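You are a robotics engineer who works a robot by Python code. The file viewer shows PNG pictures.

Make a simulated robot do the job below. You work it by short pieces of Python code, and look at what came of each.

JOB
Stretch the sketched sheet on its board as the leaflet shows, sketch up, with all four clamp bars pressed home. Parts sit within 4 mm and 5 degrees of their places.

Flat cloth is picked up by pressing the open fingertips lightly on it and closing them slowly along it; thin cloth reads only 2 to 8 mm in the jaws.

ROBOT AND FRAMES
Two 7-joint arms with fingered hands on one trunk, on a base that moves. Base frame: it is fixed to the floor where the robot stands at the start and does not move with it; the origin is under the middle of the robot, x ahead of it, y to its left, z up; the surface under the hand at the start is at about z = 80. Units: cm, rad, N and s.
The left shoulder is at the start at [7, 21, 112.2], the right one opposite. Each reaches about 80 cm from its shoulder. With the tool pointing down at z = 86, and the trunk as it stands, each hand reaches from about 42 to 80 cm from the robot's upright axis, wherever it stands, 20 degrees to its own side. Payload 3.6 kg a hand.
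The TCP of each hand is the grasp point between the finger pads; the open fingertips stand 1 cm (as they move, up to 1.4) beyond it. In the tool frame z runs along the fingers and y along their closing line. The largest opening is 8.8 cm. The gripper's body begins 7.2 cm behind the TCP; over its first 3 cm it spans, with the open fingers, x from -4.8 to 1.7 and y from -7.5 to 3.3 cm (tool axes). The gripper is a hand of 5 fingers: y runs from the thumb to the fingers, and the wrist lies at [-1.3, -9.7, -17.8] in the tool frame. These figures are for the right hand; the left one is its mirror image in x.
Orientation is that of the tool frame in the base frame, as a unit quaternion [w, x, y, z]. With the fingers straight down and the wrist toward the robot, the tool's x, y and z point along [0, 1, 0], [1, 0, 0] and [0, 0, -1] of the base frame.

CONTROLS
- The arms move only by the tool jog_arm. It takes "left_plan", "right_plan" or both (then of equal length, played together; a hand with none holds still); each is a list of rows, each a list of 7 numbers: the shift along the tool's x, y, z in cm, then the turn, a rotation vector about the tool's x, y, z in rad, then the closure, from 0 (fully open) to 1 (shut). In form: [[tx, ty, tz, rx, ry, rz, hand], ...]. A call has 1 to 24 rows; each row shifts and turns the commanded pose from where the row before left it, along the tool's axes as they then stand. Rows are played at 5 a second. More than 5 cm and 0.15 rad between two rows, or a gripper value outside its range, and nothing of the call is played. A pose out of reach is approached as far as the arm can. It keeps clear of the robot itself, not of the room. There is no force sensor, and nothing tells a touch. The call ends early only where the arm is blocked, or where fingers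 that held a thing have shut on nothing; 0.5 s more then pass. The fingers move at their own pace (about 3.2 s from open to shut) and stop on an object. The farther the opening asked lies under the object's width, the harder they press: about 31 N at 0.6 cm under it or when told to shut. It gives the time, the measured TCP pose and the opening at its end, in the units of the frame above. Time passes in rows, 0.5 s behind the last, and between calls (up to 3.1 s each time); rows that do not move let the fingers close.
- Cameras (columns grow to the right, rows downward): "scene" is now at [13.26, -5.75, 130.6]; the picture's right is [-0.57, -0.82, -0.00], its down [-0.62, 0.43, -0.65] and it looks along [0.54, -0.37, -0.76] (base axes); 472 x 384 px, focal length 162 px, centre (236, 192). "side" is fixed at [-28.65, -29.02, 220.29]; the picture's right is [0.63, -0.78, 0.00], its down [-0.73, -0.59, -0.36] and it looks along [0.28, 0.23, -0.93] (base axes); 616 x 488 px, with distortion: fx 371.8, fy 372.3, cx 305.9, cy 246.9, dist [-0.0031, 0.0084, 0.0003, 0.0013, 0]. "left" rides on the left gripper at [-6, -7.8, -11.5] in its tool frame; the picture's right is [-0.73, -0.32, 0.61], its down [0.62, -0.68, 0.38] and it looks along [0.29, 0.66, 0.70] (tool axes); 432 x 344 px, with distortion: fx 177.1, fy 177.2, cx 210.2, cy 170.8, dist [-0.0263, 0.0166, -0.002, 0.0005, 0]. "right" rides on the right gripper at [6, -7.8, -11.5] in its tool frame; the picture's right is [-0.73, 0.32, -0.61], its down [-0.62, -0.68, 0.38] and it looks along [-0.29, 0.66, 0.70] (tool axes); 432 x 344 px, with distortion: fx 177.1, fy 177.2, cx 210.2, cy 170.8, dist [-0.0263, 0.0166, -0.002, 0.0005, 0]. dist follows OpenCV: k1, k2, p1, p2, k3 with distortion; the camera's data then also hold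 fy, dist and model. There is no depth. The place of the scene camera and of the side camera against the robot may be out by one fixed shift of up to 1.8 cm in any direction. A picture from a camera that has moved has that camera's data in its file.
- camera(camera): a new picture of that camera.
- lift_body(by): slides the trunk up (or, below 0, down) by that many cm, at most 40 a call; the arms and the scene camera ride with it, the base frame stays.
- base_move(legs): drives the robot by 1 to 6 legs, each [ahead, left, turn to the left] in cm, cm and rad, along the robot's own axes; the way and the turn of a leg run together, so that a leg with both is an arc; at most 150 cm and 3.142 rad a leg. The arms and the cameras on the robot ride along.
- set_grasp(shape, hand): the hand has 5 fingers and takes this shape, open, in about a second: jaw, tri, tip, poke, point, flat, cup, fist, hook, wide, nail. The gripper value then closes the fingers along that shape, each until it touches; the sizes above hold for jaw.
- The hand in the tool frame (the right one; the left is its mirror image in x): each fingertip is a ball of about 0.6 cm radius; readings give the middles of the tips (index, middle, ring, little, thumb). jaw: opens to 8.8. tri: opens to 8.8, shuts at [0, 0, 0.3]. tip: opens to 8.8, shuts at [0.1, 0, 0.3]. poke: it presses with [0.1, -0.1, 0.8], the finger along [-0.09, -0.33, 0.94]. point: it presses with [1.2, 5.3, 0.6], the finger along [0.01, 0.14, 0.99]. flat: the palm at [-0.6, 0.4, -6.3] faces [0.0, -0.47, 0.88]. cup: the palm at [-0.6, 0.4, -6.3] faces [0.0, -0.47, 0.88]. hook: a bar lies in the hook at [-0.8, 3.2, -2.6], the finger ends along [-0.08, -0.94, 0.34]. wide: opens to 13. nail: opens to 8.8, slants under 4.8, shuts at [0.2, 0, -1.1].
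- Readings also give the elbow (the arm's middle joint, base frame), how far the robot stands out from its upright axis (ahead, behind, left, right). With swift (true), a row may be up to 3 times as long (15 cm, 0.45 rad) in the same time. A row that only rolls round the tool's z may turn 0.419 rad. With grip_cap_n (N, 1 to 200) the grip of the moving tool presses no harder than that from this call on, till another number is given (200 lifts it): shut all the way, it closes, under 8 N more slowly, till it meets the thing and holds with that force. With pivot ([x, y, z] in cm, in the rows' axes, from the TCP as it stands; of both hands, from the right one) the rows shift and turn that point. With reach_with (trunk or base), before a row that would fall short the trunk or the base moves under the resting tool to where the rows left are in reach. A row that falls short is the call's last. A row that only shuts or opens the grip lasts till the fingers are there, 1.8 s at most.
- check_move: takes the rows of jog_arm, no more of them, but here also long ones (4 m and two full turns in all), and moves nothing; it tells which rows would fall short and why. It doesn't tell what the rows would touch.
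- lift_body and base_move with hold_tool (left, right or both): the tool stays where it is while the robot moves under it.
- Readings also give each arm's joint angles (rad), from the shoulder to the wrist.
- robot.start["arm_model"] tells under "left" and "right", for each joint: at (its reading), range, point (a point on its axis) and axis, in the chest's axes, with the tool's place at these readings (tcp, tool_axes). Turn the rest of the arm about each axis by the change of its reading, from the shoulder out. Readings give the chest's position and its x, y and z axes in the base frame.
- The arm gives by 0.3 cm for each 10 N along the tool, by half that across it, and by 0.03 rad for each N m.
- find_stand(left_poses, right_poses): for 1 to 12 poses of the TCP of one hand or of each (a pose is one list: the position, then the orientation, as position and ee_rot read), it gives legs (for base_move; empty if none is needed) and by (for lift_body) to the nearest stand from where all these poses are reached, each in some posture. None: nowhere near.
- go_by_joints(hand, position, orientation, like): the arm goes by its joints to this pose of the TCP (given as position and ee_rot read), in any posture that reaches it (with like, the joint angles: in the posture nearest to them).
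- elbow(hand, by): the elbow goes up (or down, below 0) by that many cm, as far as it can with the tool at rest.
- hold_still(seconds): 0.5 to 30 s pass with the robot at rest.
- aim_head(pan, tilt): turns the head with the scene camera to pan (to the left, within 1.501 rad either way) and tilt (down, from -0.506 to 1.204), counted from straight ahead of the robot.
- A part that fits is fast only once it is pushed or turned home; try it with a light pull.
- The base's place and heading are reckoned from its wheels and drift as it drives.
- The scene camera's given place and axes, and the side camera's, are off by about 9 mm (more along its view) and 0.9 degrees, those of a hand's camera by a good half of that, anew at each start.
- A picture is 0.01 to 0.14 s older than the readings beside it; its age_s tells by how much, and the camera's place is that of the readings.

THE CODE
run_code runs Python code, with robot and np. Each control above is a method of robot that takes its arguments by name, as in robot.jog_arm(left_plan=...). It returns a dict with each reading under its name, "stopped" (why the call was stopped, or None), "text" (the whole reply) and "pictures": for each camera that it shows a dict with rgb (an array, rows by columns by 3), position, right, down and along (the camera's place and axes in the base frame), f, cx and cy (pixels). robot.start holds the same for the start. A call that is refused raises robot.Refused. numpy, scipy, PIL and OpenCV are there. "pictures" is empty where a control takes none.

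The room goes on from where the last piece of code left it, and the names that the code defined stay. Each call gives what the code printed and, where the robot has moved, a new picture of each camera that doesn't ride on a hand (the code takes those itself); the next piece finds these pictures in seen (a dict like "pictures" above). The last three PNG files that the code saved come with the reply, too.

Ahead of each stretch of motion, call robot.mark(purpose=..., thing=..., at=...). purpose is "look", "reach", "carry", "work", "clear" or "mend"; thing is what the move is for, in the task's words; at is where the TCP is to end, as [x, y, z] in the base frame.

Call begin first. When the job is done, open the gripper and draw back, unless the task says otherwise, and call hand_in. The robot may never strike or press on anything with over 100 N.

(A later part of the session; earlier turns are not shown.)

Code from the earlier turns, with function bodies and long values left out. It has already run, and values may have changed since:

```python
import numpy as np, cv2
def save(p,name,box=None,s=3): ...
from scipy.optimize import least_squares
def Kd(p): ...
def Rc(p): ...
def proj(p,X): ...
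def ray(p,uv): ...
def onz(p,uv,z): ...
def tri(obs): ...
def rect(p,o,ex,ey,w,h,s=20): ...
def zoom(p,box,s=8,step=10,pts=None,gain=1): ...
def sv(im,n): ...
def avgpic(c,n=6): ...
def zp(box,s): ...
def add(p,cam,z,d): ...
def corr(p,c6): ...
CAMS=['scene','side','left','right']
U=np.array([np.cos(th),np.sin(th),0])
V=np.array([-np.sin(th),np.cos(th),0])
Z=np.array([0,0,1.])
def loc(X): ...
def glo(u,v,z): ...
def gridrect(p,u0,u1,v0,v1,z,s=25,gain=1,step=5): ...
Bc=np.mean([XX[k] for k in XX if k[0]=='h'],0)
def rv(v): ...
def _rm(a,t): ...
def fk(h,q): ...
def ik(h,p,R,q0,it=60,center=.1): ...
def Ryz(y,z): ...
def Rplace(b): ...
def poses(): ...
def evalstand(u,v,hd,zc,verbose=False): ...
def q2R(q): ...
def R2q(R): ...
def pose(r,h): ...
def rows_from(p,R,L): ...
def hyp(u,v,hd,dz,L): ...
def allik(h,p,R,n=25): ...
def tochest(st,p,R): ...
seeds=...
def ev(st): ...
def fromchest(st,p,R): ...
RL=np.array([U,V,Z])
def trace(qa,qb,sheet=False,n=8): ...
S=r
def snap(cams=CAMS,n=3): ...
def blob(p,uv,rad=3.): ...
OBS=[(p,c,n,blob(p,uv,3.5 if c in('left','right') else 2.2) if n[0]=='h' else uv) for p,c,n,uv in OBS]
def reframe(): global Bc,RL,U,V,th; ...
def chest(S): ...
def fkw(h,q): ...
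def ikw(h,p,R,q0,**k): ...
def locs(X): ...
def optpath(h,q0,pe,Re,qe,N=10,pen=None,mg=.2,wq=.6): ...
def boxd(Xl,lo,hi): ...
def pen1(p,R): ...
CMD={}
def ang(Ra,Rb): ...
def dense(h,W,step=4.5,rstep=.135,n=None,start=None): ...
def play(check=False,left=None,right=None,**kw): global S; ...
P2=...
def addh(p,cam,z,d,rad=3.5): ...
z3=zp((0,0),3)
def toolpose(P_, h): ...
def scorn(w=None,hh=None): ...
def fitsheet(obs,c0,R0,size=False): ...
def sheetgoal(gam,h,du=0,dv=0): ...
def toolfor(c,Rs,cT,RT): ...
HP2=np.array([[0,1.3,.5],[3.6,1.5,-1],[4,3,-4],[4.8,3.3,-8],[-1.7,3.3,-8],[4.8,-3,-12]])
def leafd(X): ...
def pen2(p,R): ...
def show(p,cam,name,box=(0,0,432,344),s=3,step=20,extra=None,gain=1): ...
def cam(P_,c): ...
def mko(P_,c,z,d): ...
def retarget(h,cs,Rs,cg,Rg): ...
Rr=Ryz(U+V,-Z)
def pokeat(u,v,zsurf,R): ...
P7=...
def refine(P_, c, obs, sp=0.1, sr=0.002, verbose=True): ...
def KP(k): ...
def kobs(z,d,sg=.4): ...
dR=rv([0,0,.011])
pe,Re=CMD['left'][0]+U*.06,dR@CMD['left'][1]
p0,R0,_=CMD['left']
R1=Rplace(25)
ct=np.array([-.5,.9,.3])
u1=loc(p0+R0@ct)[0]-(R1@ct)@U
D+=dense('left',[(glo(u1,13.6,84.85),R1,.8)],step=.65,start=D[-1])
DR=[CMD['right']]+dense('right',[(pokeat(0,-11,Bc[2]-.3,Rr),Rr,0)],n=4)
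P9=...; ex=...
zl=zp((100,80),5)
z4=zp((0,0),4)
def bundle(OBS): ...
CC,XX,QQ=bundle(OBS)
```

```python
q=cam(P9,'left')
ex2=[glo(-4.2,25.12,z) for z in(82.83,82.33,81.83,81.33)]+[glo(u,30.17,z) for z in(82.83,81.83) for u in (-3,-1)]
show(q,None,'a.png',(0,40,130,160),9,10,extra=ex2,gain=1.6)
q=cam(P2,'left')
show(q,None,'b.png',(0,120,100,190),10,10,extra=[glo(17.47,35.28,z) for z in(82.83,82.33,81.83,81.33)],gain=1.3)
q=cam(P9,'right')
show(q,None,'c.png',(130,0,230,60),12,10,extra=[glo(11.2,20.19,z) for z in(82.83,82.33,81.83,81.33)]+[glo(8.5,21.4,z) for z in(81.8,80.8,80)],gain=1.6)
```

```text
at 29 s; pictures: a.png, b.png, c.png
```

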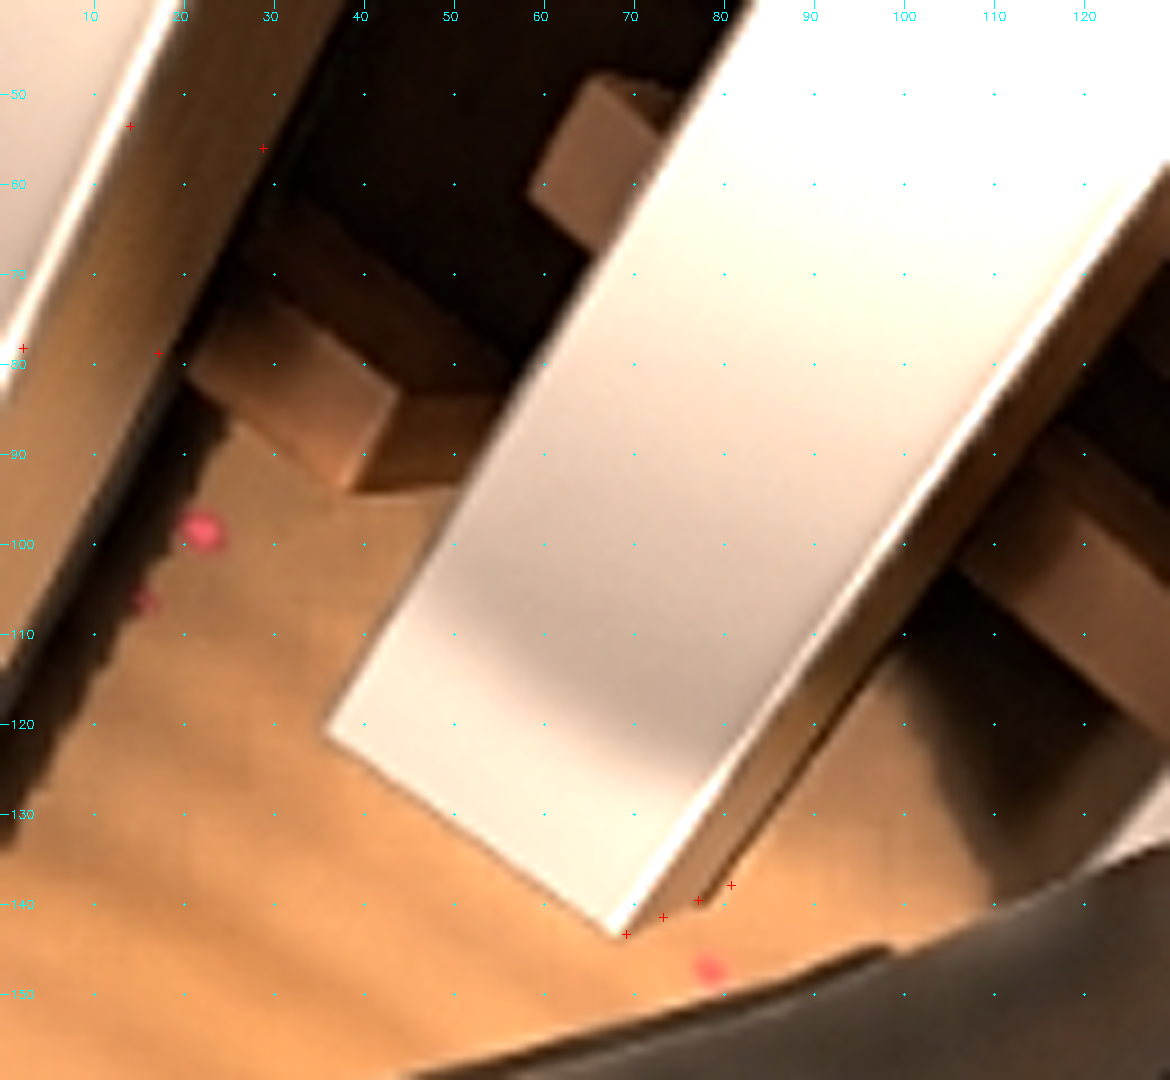

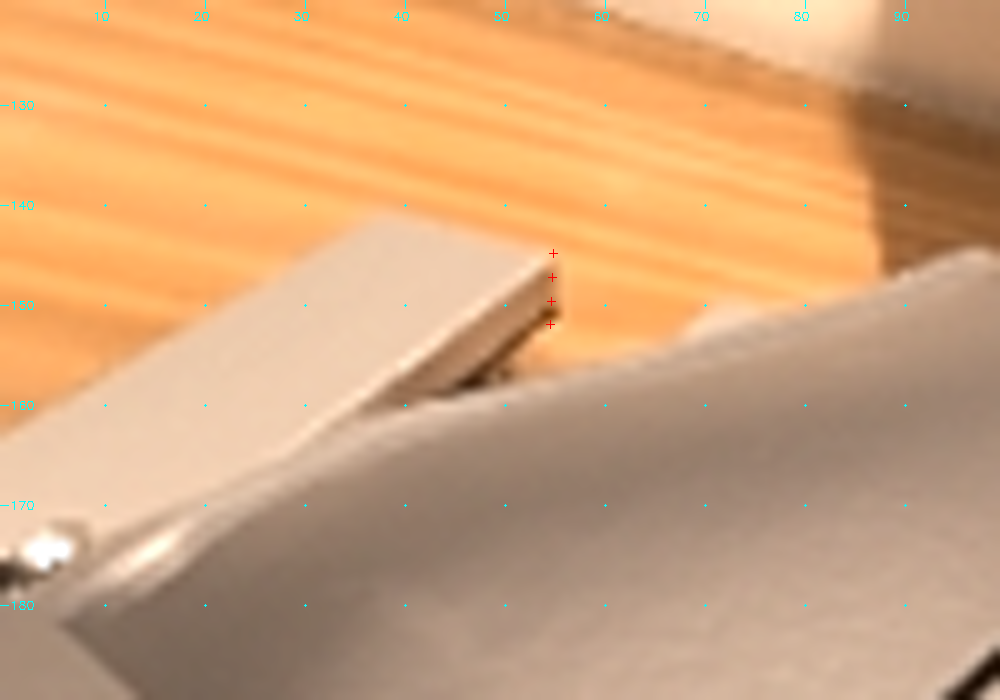

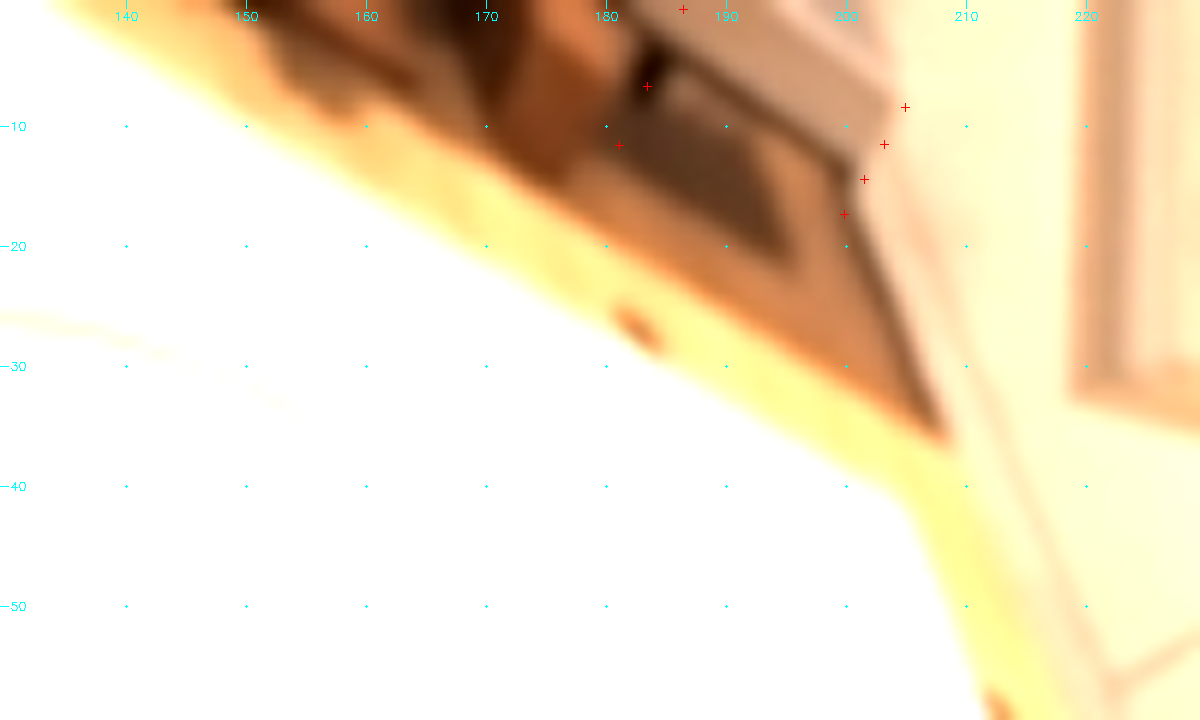

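```python
def rebase(h,dp,dr): p,R,g=CMD[h];CMD[h]=(p+RL.T@np.array(dp),rv(RL.T@np.array(dr))@R,g)
rebase('left',(-.14,.18,.17),(-.003,0,.001));rebase('right',(-.12,.05,.1),(-.004,.001,-.004))
def KP(k):
    d=dict(Pfl=(10.48,14),Pfr=(10.48,-14),Pnl=(-10.48,14),Pnr=(-10.48,-14),
      hFl=(9.08,9),hFr=(9.08,-9),hNl=(-9.08,9),hNr=(-9.08,-9),hLf=(4.99,12.59),hLn=(-4.99,12.59),hRf=(4.99,-12.59),hRn=(-4.99,-12.59))
    return glo(*d[k],Bc[2]) if k in d else XX[k]
def Rdown(psi): a=np.radians(psi);return Ryz(U*np.cos(a)+V*np.sin(a),-Z)
RA=Rdown(-90);ZG=82.66
HP3=np.array([[0,3,.9],[0,-3,.9],[3.6,3,-1],[4.8,3.3,-8],[-1.7,3.3,-8],[-7.5,-8,-10],[-7.5,-9,-13]])
def pen3(p,R):
    X=locs(p+HP3@R.T);return np.r_[np.clip(4-leafd(X),0,None),np.clip(86.5-X[:,2],0,None)]*.3
pA=glo(3.56-.3,36.42,ZG)
qe=ikw('left',pA+3.5*Z,RA,seeds['left']['A'])[0]
W=optpath('left',np.array(S['left_joint angles']),pA+3.5*Z,RA,qe,pen=pen3,wq=.3)
D=dense('left',[(p,R,max(.56,.8-.06*i)) for i,(p,R) in enumerate(W)],rstep=.145);print(len(D),[locs(p+HP3@R.T)[:,2].min().round(1) for p,R,g in D])
DR=dense('right',[(CMD['right'][0]+Z*1.2,CMD['right'][1],0)],n=2);DR+=dense('right',[(glo(-3,-18,86.5),Rdown(25),0)],n=6,start=DR[-1])
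play(True,left=D,right=DR)
```

```text
[ 1.26  0.83 -1.33  1.59  1.69 -1.21  1.98] [ 1.1 16.2 89.2] z [-0.16 -0.88 -0.44] y [ 0.27  0.39 -0.88]
[ 1.32  0.87 -1.38  1.54  1.77 -1.2   1.59] [ 1.4 18.5 90.5] z [-0.31 -0.82 -0.48] y [ 0.51  0.28 -0.81]
[ 1.37  0.89 -1.44  1.48  1.85 -1.18  1.19] [ 1.7 20.7 90.6] z [-0.43 -0.72 -0.54] y [ 0.69  0.12 -0.71]
[ 1.41  0.9  -1.5   1.42  1.93 -1.15  0.79] [ 1.9 23.  90.4] z [-0.51 -0.59 -0.62] y [ 0.81 -0.08 -0.59]
[ 1.44  0.91 -1.56  1.36  2.01 -1.14  0.38] [ 2.1 25.2 89.9] z [-0.54 -0.46 -0.71] y [ 0.84 -0.29 -0.45]
[ 1.48  0.91 -1.63  1.3   2.1  -1.14 -0.02] [ 2.3 27.4 89.4] z [-0.51 -0.32 -0.8 ] y [ 0.8  -0.51 -0.31]
[ 1.52  0.91 -1.7   1.24  2.19 -1.15 -0.41] [ 2.6 29.7 88.8] z [-0.43 -0.19 -0.88] y [ 0.68 -0.71 -0.18]
[ 1.55  0.92 -1.77  1.2   2.28 -1.17 -0.81] [ 2.8 31.9 88.2] z [-0.31 -0.09 -0.95] y [ 0.5  -0.87 -0.08]
[ 1.58  0.92 -1.85  1.15  2.36 -1.19 -1.2 ] [ 3.  34.2 87.4] z [-0.16 -0.03 -0.99] y [ 0.26 -0.97 -0.01]
[ 1.61  0.92 -1.95  1.1   2.43 -1.22 -1.59] [ 3.3 36.4 86.2] z [-0.  0. -1.] y [ 0. -1. -0.]
22 [np.float64(84.3), np.float64(85.9), np.float64(86.8), np.float64(87.3), np.float64(87.4), np.float64(87.4), np.float64(87.4), np.float64(87.4), np.float64(87.4), np.float64(87.3), np.float64(87.3), np.float64(87.4), np.float64(87.4), np.float64(87.5), np.float64(87.5), np.float64(87.4), np.float64(87.2), np.float64(87.0), np.float64(86.7), np.float64(86.4), np.float64(85.9), np.float64(85.3)]
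22 rows: every row is in reach
at 29 s; pictures: scene, side
```

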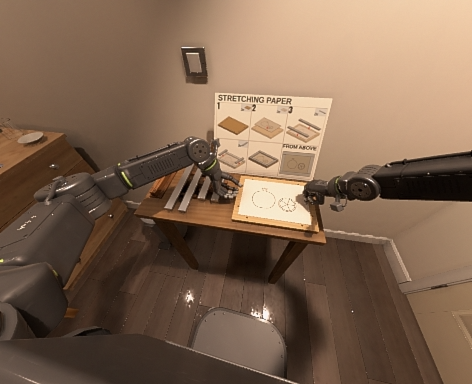

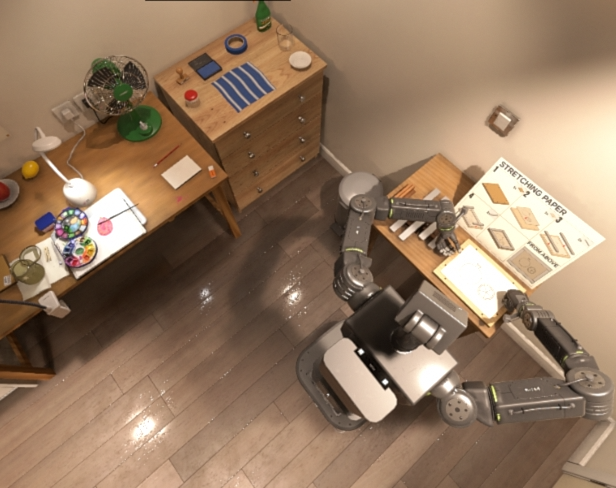

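```python
robot.mark(purpose='reach',thing='long clamp bar',at=[float(x) for x in pA])
play(left=D,right=DR);P10=snap()
ex=[KP(k) for k in XX if k[0] not in 'S']
show(P10['left'],'left','a.png',extra=ex);show(P10['right'],'right','b.png',extra=ex)
```

```text
22 rows; t 34.5 stopped: None chest z 112.1 []
left at [ 3.25 36.46 86.03] err [-0.01  0.04 -0.13] rot err [0.002 0.    0.003] w 3.62 q [1.37, 0.951, -1.506, 1.114, 2.161, -1.328, -1.487] 
  tips [[-0.62, 2.42, 0.32], [0.89, 2.51, 0.27], [2.34, 2.47, -0.02], [3.64, 2.63, -1.05], [-0.01, -2.57, 0.29]]
right at [ -3.05 -17.99  86.38] err [-0.05  0.01 -0.12] rot err [0.004 0.003 0.007] w 0.0 q [-1.0, 2.26, 0.552, 1.977, 1.098, -0.386, 0.888] 
  tips [[0.16, 0.05, 0.3], [-0.81, -0.33, -3.93], [-2.09, -0.58, -4.57], [-3.11, -0.73, -5.15], [0.51, -0.3, -3.36]]
at 34 s; pictures: scene, side, a.png, b.png
```

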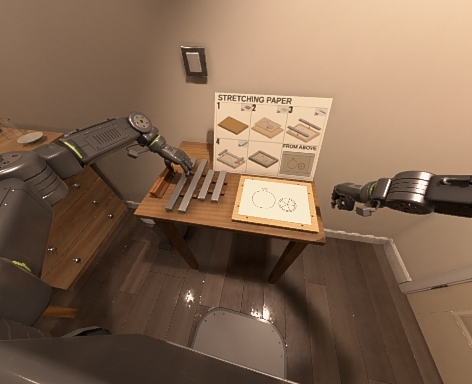

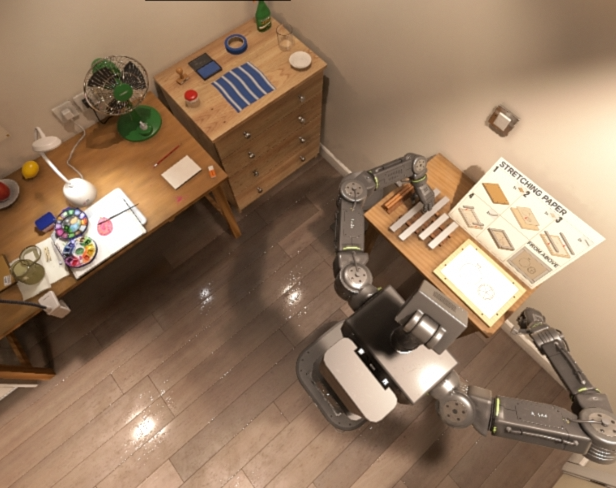

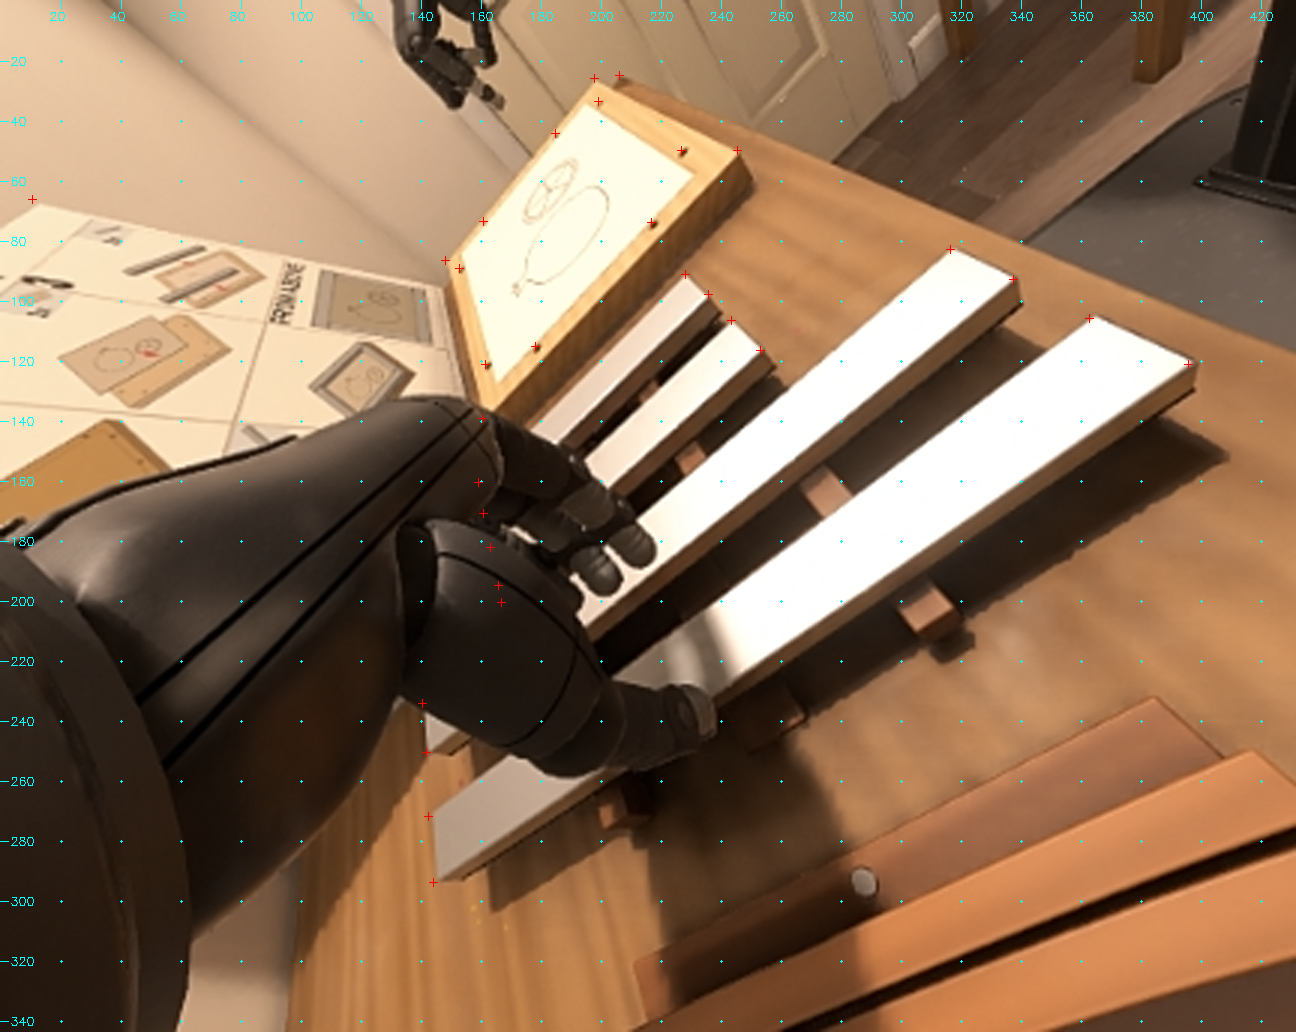

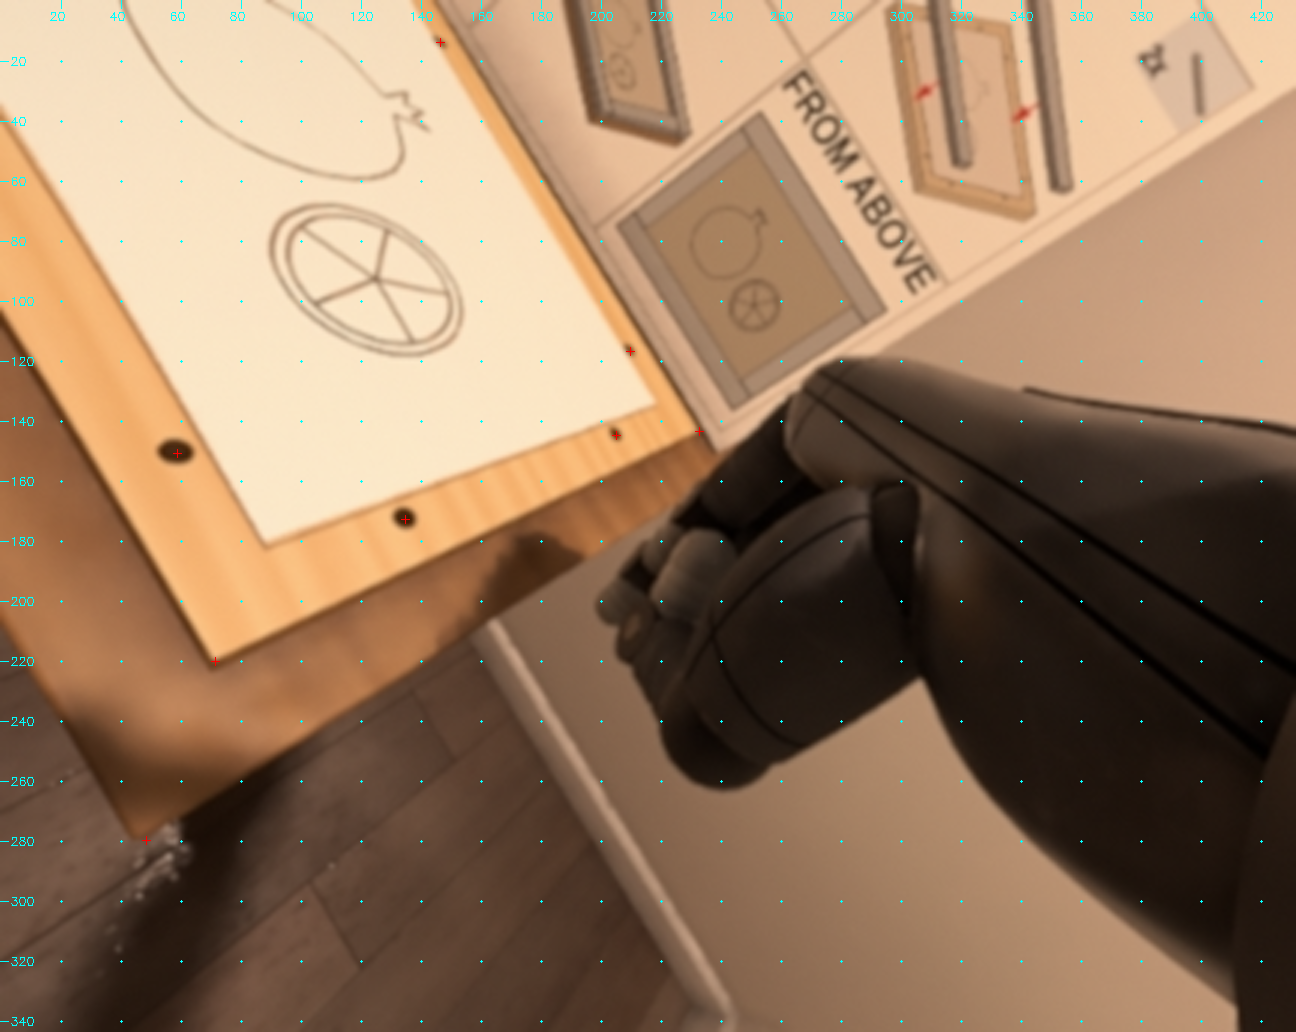

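```python
from scipy.ndimage import map_coordinates
MASK={}
for c,poly in dict(left=[(0,505),(290,420),(400,382),(490,392),(605,452),(690,550),(735,690),(728,755),(570,795),(410,735),(340,840),(200,955),(190,1032),(0,1032)],
                   right=[(1296,410),(1020,372),(840,340),(775,390),(660,510),(580,600),(650,750),(720,805),(910,700),(1000,850),(1230,1032),(1296,1032)]).items():
    m=np.zeros((344,432),np.uint8);cv2.fillPoly(m,[(np.array(poly)/3).astype(np.int32)],1);MASK[c]=m
def edgepts(q,c,A,B,rad=2.5,sp=3,minc=10):
    a,b=proj(q,A),proj(q,B);n=int(np.clip(np.linalg.norm(a-b)/sp,3,40));ts=(np.arange(n)+.5)/n;out=[];im=q['rgb'].astype(float);H,Wd=im.shape[:2]
    ss=np.arange(-rad-.5,rad+.51,.25)
    for t in ts:
        X=A+(B-A)*t;uv=proj(q,X);d=proj(q,X+(B-A)*1e-3)-uv
        if not(4<uv[0]<Wd-5 and 4<uv[1]<H-5):continue
        if c in MASK and MASK[c][int(uv[1]),int(uv[0])]:continue
        d/=np.linalg.norm(d);nn=np.array([-d[1],d[0]])
        G=uv+ss[:,None,None]*nn+np.array([-1,0,1])[None,:,None]*d
        pr=np.stack([map_coordinates(im[...,k],[G[...,1],G[...,0]],order=1).mean(1) for k in range(3)],1)
        g=np.linalg.norm(pr[4:]-pr[:-4],axis=1);s2=ss[2:-2];i=g.argmax()
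        if g[i]<minc or i in(0,len(g)-1):continue
        w=np.clip(g-.6*g[i],0,None)*(np.abs(s2-s2[i])<1.3);out.append((t,uv+nn*(w@s2/w.sum()),nn))
    return out
def boxedges(L,Wd,T,q,c0,R0,ends=True,bottom=True):
    # bar frame: x along the bar, origin in the middle of its top face
    cl=R0.T@(q['position']-c0);E=[];bv=.03
    for sgn in(-1,1):
        E.append((np.array([-L/2+.3,sgn*(Wd/2-bv),-bv]),np.array([L/2-.3,sgn*(Wd/2-bv),-bv])))
        if ends:E.append((np.array([sgn*L/2,-Wd/2+.3,0]),np.array([sgn*L/2,Wd/2-.3,0])))
        if bottom and sgn*cl[1]>Wd/2+3: E.append((np.array([-L/2+.3,sgn*(Wd/2-bv),-T+bv]),np.array([L/2-.3,sgn*(Wd/2-bv),-T+bv])))
    return E
def fitbar(qs,c0,R0,dim,free=False,prior=(1,1,1,.1,.1,.1),rads=(4,2.5,1.5),pts=(),bottom=True):
    x=np.zeros(9);dim=np.array(dim,float)
    for rad in rads:
        M=[]
        for c,q in qs:
            R=rv(RL.T@x[3:6])@R0;cc=c0+RL.T@x[:3]
            for j,(A,B) in enumerate(boxedges(*(dim+x[6:]),q,c0,R0,bottom=bottom)):
                e=edgepts(q,c,cc+R@A,cc+R@B,rad if c in MASK else min(rad,1.5))
                if e:M.append((q,j,np.array([k[0] for k in e]),np.array([k[1] for k in e]),np.array([k[2] for k in e]),c))
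        def parts(x):
            R=rv(RL.T@x[3:6])@R0;cc=c0+RL.T@x[:3];r=[]
            for q,j,t,uv,nn,c in M:
                A,B=boxedges(*(dim+x[6:]),q,c0,R0,bottom=bottom)[j];r.append(((proj(q,cc+(A+t[:,None]*(B-A))@R.T)-uv)*nn).sum(1))
            return r
        def res(x):
            e=np.concatenate(parts(x))/.4;R=rv(RL.T@x[3:6])@R0;cc=c0+RL.T@x[:3]
            return np.concatenate([np.sign(e)*np.sqrt(np.log1p(e*e)),x[:6]/np.array(prior),x[6:]/(1 if free else 1e-4)]+[(proj(q,cc+R@X)-uv)/.3 for q,X,uv in pts])
        s=least_squares(res,x,x_scale=[1,1,1,.1,.1,.1,1,1,1]);x=s.x
    sd=np.sqrt(np.diag(np.linalg.inv(s.jac.T@s.jac)))
    R=rv(RL.T@x[3:6])@R0;cc=c0+RL.T@x[:3]
    print('edges',[(m[5][0],m[1],len(r),round(float(np.median(r)),2)) for m,r in zip(M,parts(x))])
    print('top centre',loc(cc),'axis',RL@R[:,0],'up',RL@R[:,2],'dim',dim+x[6:],'sd',sd[:6])
    return cc,R
def wire(q,name,box,s,segs,pts=None,gain=1):
    im=zoom(q,box,s,10,pts=np.clip(proj(q,np.array(pts)),-1e3,1e3) if pts is not None else None,gain=gain)
    for A,B in segs:
        n=max(3,int(np.linalg.norm(A-B)*3))
        for uv in proj(q,A+np.linspace(0,1,n)[:,None]*(B-A)):
            if abs(uv).max()<1e3: cv2.circle(im,(int((uv[0]-box[0]+.5)*s),int((uv[1]-box[1]+.5)*s)),1,(0,160,255),-1)
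    sv(im,name)
def barsegs(q,c,R,dim): return [(c+R@A,c+R@B) for A,B in boxedges(*dim,q,c,R)]
add(P10['left'],'left',z3,dict(Anr=(1092,316),Anl=(1194,364),Afl=(437,882),Afr=(432,817),Bnr=(952,248),Bnl=(1017,279),Bfl=(430,751),Cnr=(732,321),Cnl=(763,351),Dnr=(686,275),Dnl=(709,296),Pnl=(739,151),Pnr=(596,81),Pfr=(448,264),Ltr=(38,203)))
addh(P10['left'],'left',z3,dict(hNl=(683,151),hLn=(653,224),hLf=(537,348),hFl=(488,366)),2.5)
addh(P10['right'],'right',z3,dict(hNr=(175,451,8),hRn=(404,517,5.5),hRf=(615,434,3.5)))
add(P10['right'],'right',z3,dict(Pnr=(213,661),Pfr=(697,430),Tnr=(139,843)))
add(P9['left'],'left',z4,dict(Cnl=(145,485),Cnr=(275,576),Dfr=(1047,140)))
CC,XX,QQ=bundle(OBS);reframe()
for k in sorted(XX):
    if k[0] not in 'SL':print(k,loc(XX[k]).round(2),end='; ')
print()
q=cam(P10,'left')
cA,RA_=fitbar([('left',q)],glo(3.56,36.42,82.83),RL.T,(27.8,2.5,1.2),True,prior=(1,1,.002,.0005,.0005,.1))
wire(q,'a.png',(130,70,420,310),5,barsegs(q,cA,RA_,(27.8,2.5,1.2)))
print(loc(CMD['left'][0]),loc(toolpose(P10,'left')[0]), loc(q['position'])-loc(corr(P10['left'],CC['left'])['position']))
```

```text
rms 0.46116831168149813 drift [-0.075 -0.462 -0.003]
scene [ 0.236 -0.449  1.378 -0.     0.015  0.007] [0.163 0.175 0.121 0.003 0.002 0.002]
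side [ 0.472  0.02   1.306  0.001  0.002 -0.005] [0.509 0.554 0.36  0.003 0.004 0.002]
left [-0.253 -0.097  0.356 -0.003  0.006 -0.001] [0.047 0.047 0.059 0.001 0.001 0.001]
right [ 0.114  0.286  0.861  0.007  0.002 -0.002] [0.077 0.076 0.068 0.001 0.002 0.001]
Bc [ 42.849 -55.989  82.104] th -10.737177460347189
Afl [17.35 37.68 82.88]; Afr [17.39 35.29 82.88]; Anl [-10.39  37.58  82.88]; Anr [-10.38  35.08  82.89]; Bfl [17.2  32.65 82.89]; Bfr [17.32 30.25 82.89]; Bnl [-10.41  32.62  82.89]; Bnr [-10.39  30.08  82.89]; Cfl [11.12 27.65 82.89]; Cfr [11.19 25.17 82.89]; Cnl [-4.22 27.64 82.88]; Cnr [-4.2  25.14 82.89]; Dfl [11.18 22.65 82.89]; Dfr [11.09 20.21 82.89]; Dnl [-4.29 22.64 82.88]; Dnr [-4.23 20.13 82.89]; Pfl [10.49 14.   82.11]; Pfr [ 10.48 -13.95  82.1 ]; Pnl [-10.48  13.99  82.11]; Pnr [-10.46 -13.99  82.1 ]; Tfl [33.43 49.45 80.03]; Tnl [-12.98  49.34  80.03]; Tnr [-12.87 -16.6   80.03]; hFl [ 9.09  9.   82.1 ]; hFr [ 9.05 -9.   82.1 ]; hLf [ 4.99 12.59 82.11]; hLn [-4.99 12.57 82.1 ]; hNl [-9.08  8.99 82.1 ]; hNr [-9.09 -8.99 82.11]; hRf [  5.   -12.56  82.1 ]; hRn [ -4.96 -12.61  82.1 ]; 
edges [('l', 0, 23, -0.01), ('l', 1, 9, -0.0), ('l', 2, 29, 0.07), ('l', 3, 5, 0.02), ('l', 4, 30, -0.0)]
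top centre [ 3.462 36.332 82.83 ] axis [1.    0.002 0.   ] up [-0. -0.  1.] dim [27.809  2.562  1.248] sd [0.019 0.006 0.002 0.    0.    0.001]
[ 3.259 36.397 86.16 ] [ 3.184 36.387 86.017] [0.015 0.    0.04 ]
at 34 s; pictures: a.png
```

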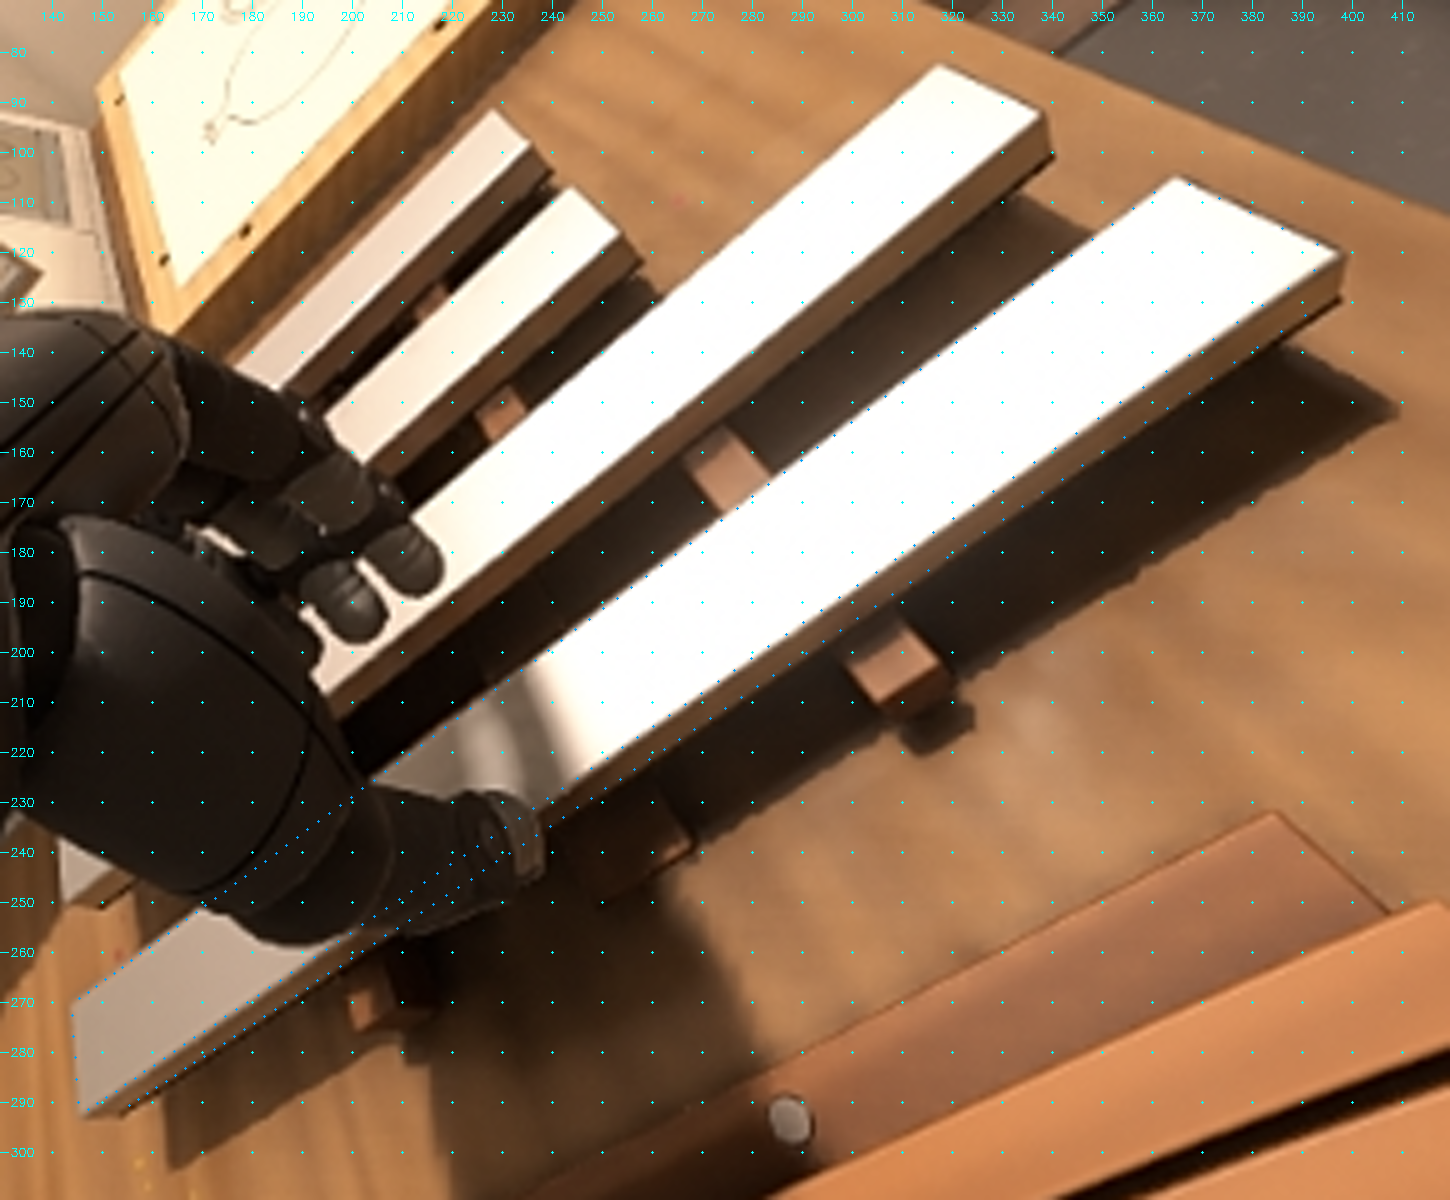

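```python
rebase('left',(-.03,0,-.08),(.001,0,.0015))
RA=Rdown(-90);ZG=82.72;GC=.82;GO=.56
pA=glo(3.47-.3,36.37,ZG)
D=dense('left',[(pA,RA,GO)],step=1.2)+[(pA,RA,GO),(pA,RA,GC),(pA,RA,GC)]
if play(True,left=D):
    robot.mark(purpose='reach',thing='long clamp bar',at=[float(x) for x in pA])
    play(left=D);P11=snap(['left','scene'])
    DL=(27.8,2.53,1.22)
    q=cam(P11,'left');cA,RA_=fitbar([('left',q)],glo(3.47,36.37,82.87),RL.T,DL,prior=(1,1,.1,.02,.01,.1))
    wire(q,'a.png',(130,30,432,310),4,barsegs(q,cA,RA_,DL))
```

```text
6 rows: every row is in reach
6 rows; t 37.3 stopped: None chest z 111.94 []
left at [ 3.22 36.47 82.87] err [0.05 0.1  0.15] rot err [-0.002 -0.     0.003] w 1.83 q [1.3, 0.929, -1.494, 1.072, 2.159, -1.29, -1.541] 
  tips [[-0.5, 1.62, 0.38], [0.98, 1.54, 0.29], [2.23, 1.51, 0.01], [3.58, 1.09, -1.02], [-0.07, -1.76, 0.19]]
edges [('l', 0, 4, -0.31), ('l', 1, 10, -0.05), ('l', 2, 8, 0.03), ('l', 3, 5, -0.02), ('l', 4, 10, -0.18)]
top centre [ 3.515 36.273 82.867] axis [ 1.  0. -0.] up [ 0.   -0.01  1.  ] dim [27.8   2.53  1.22] sd [0.112 0.031 0.051 0.016 0.008 0.005]
at 37 s; pictures: scene, side, a.png
```

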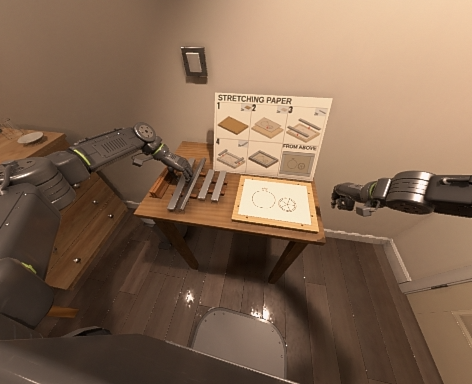

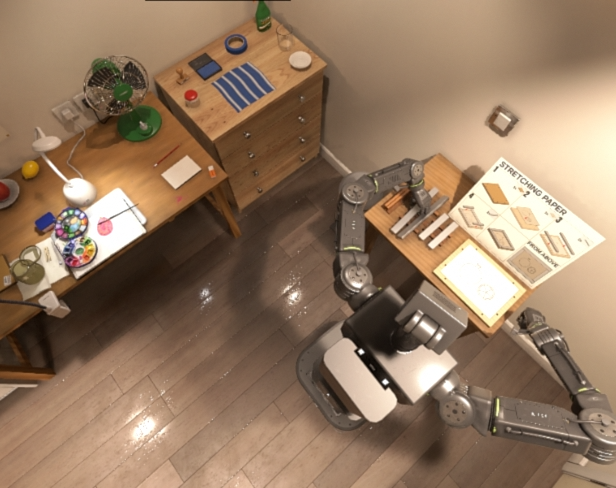

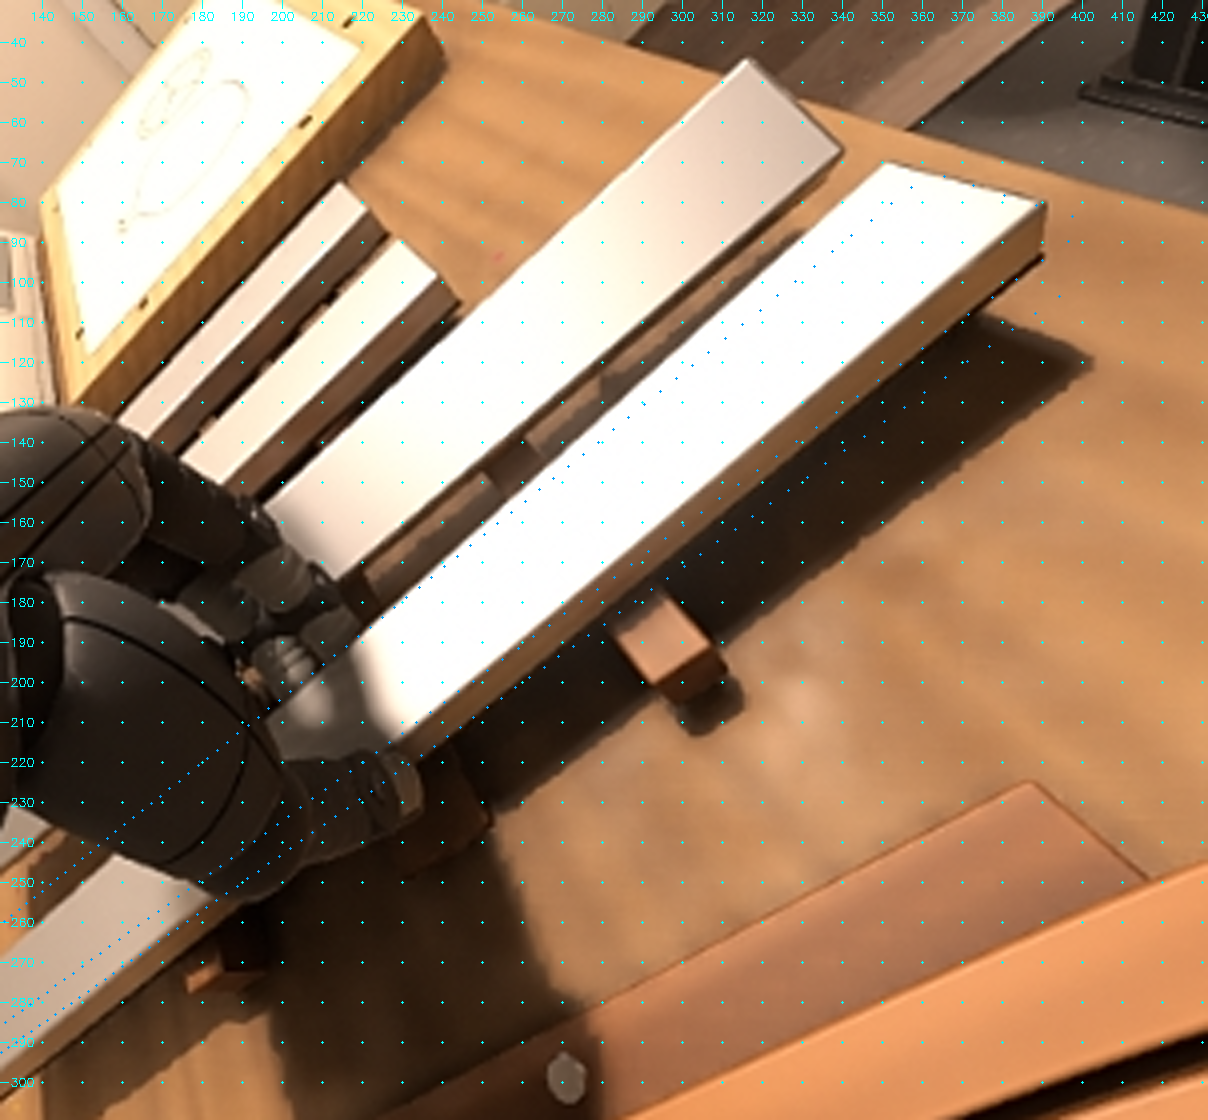

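```python
P11=snap()
ex=[KP(k) for k in XX if k[0] in 'ABCD']
show(P11['scene'],'scene','a.png',(150,130,240,225),12,10,extra=ex)
show(P11['side'],'side','b.png',(380,175,465,255),12,10,extra=ex)
show(P11['left'],'left','c.png',(100,130,280,310),7,10,extra=ex,gain=1.8)
```

```text
at 37 s; pictures: a.png, b.png, c.png
```

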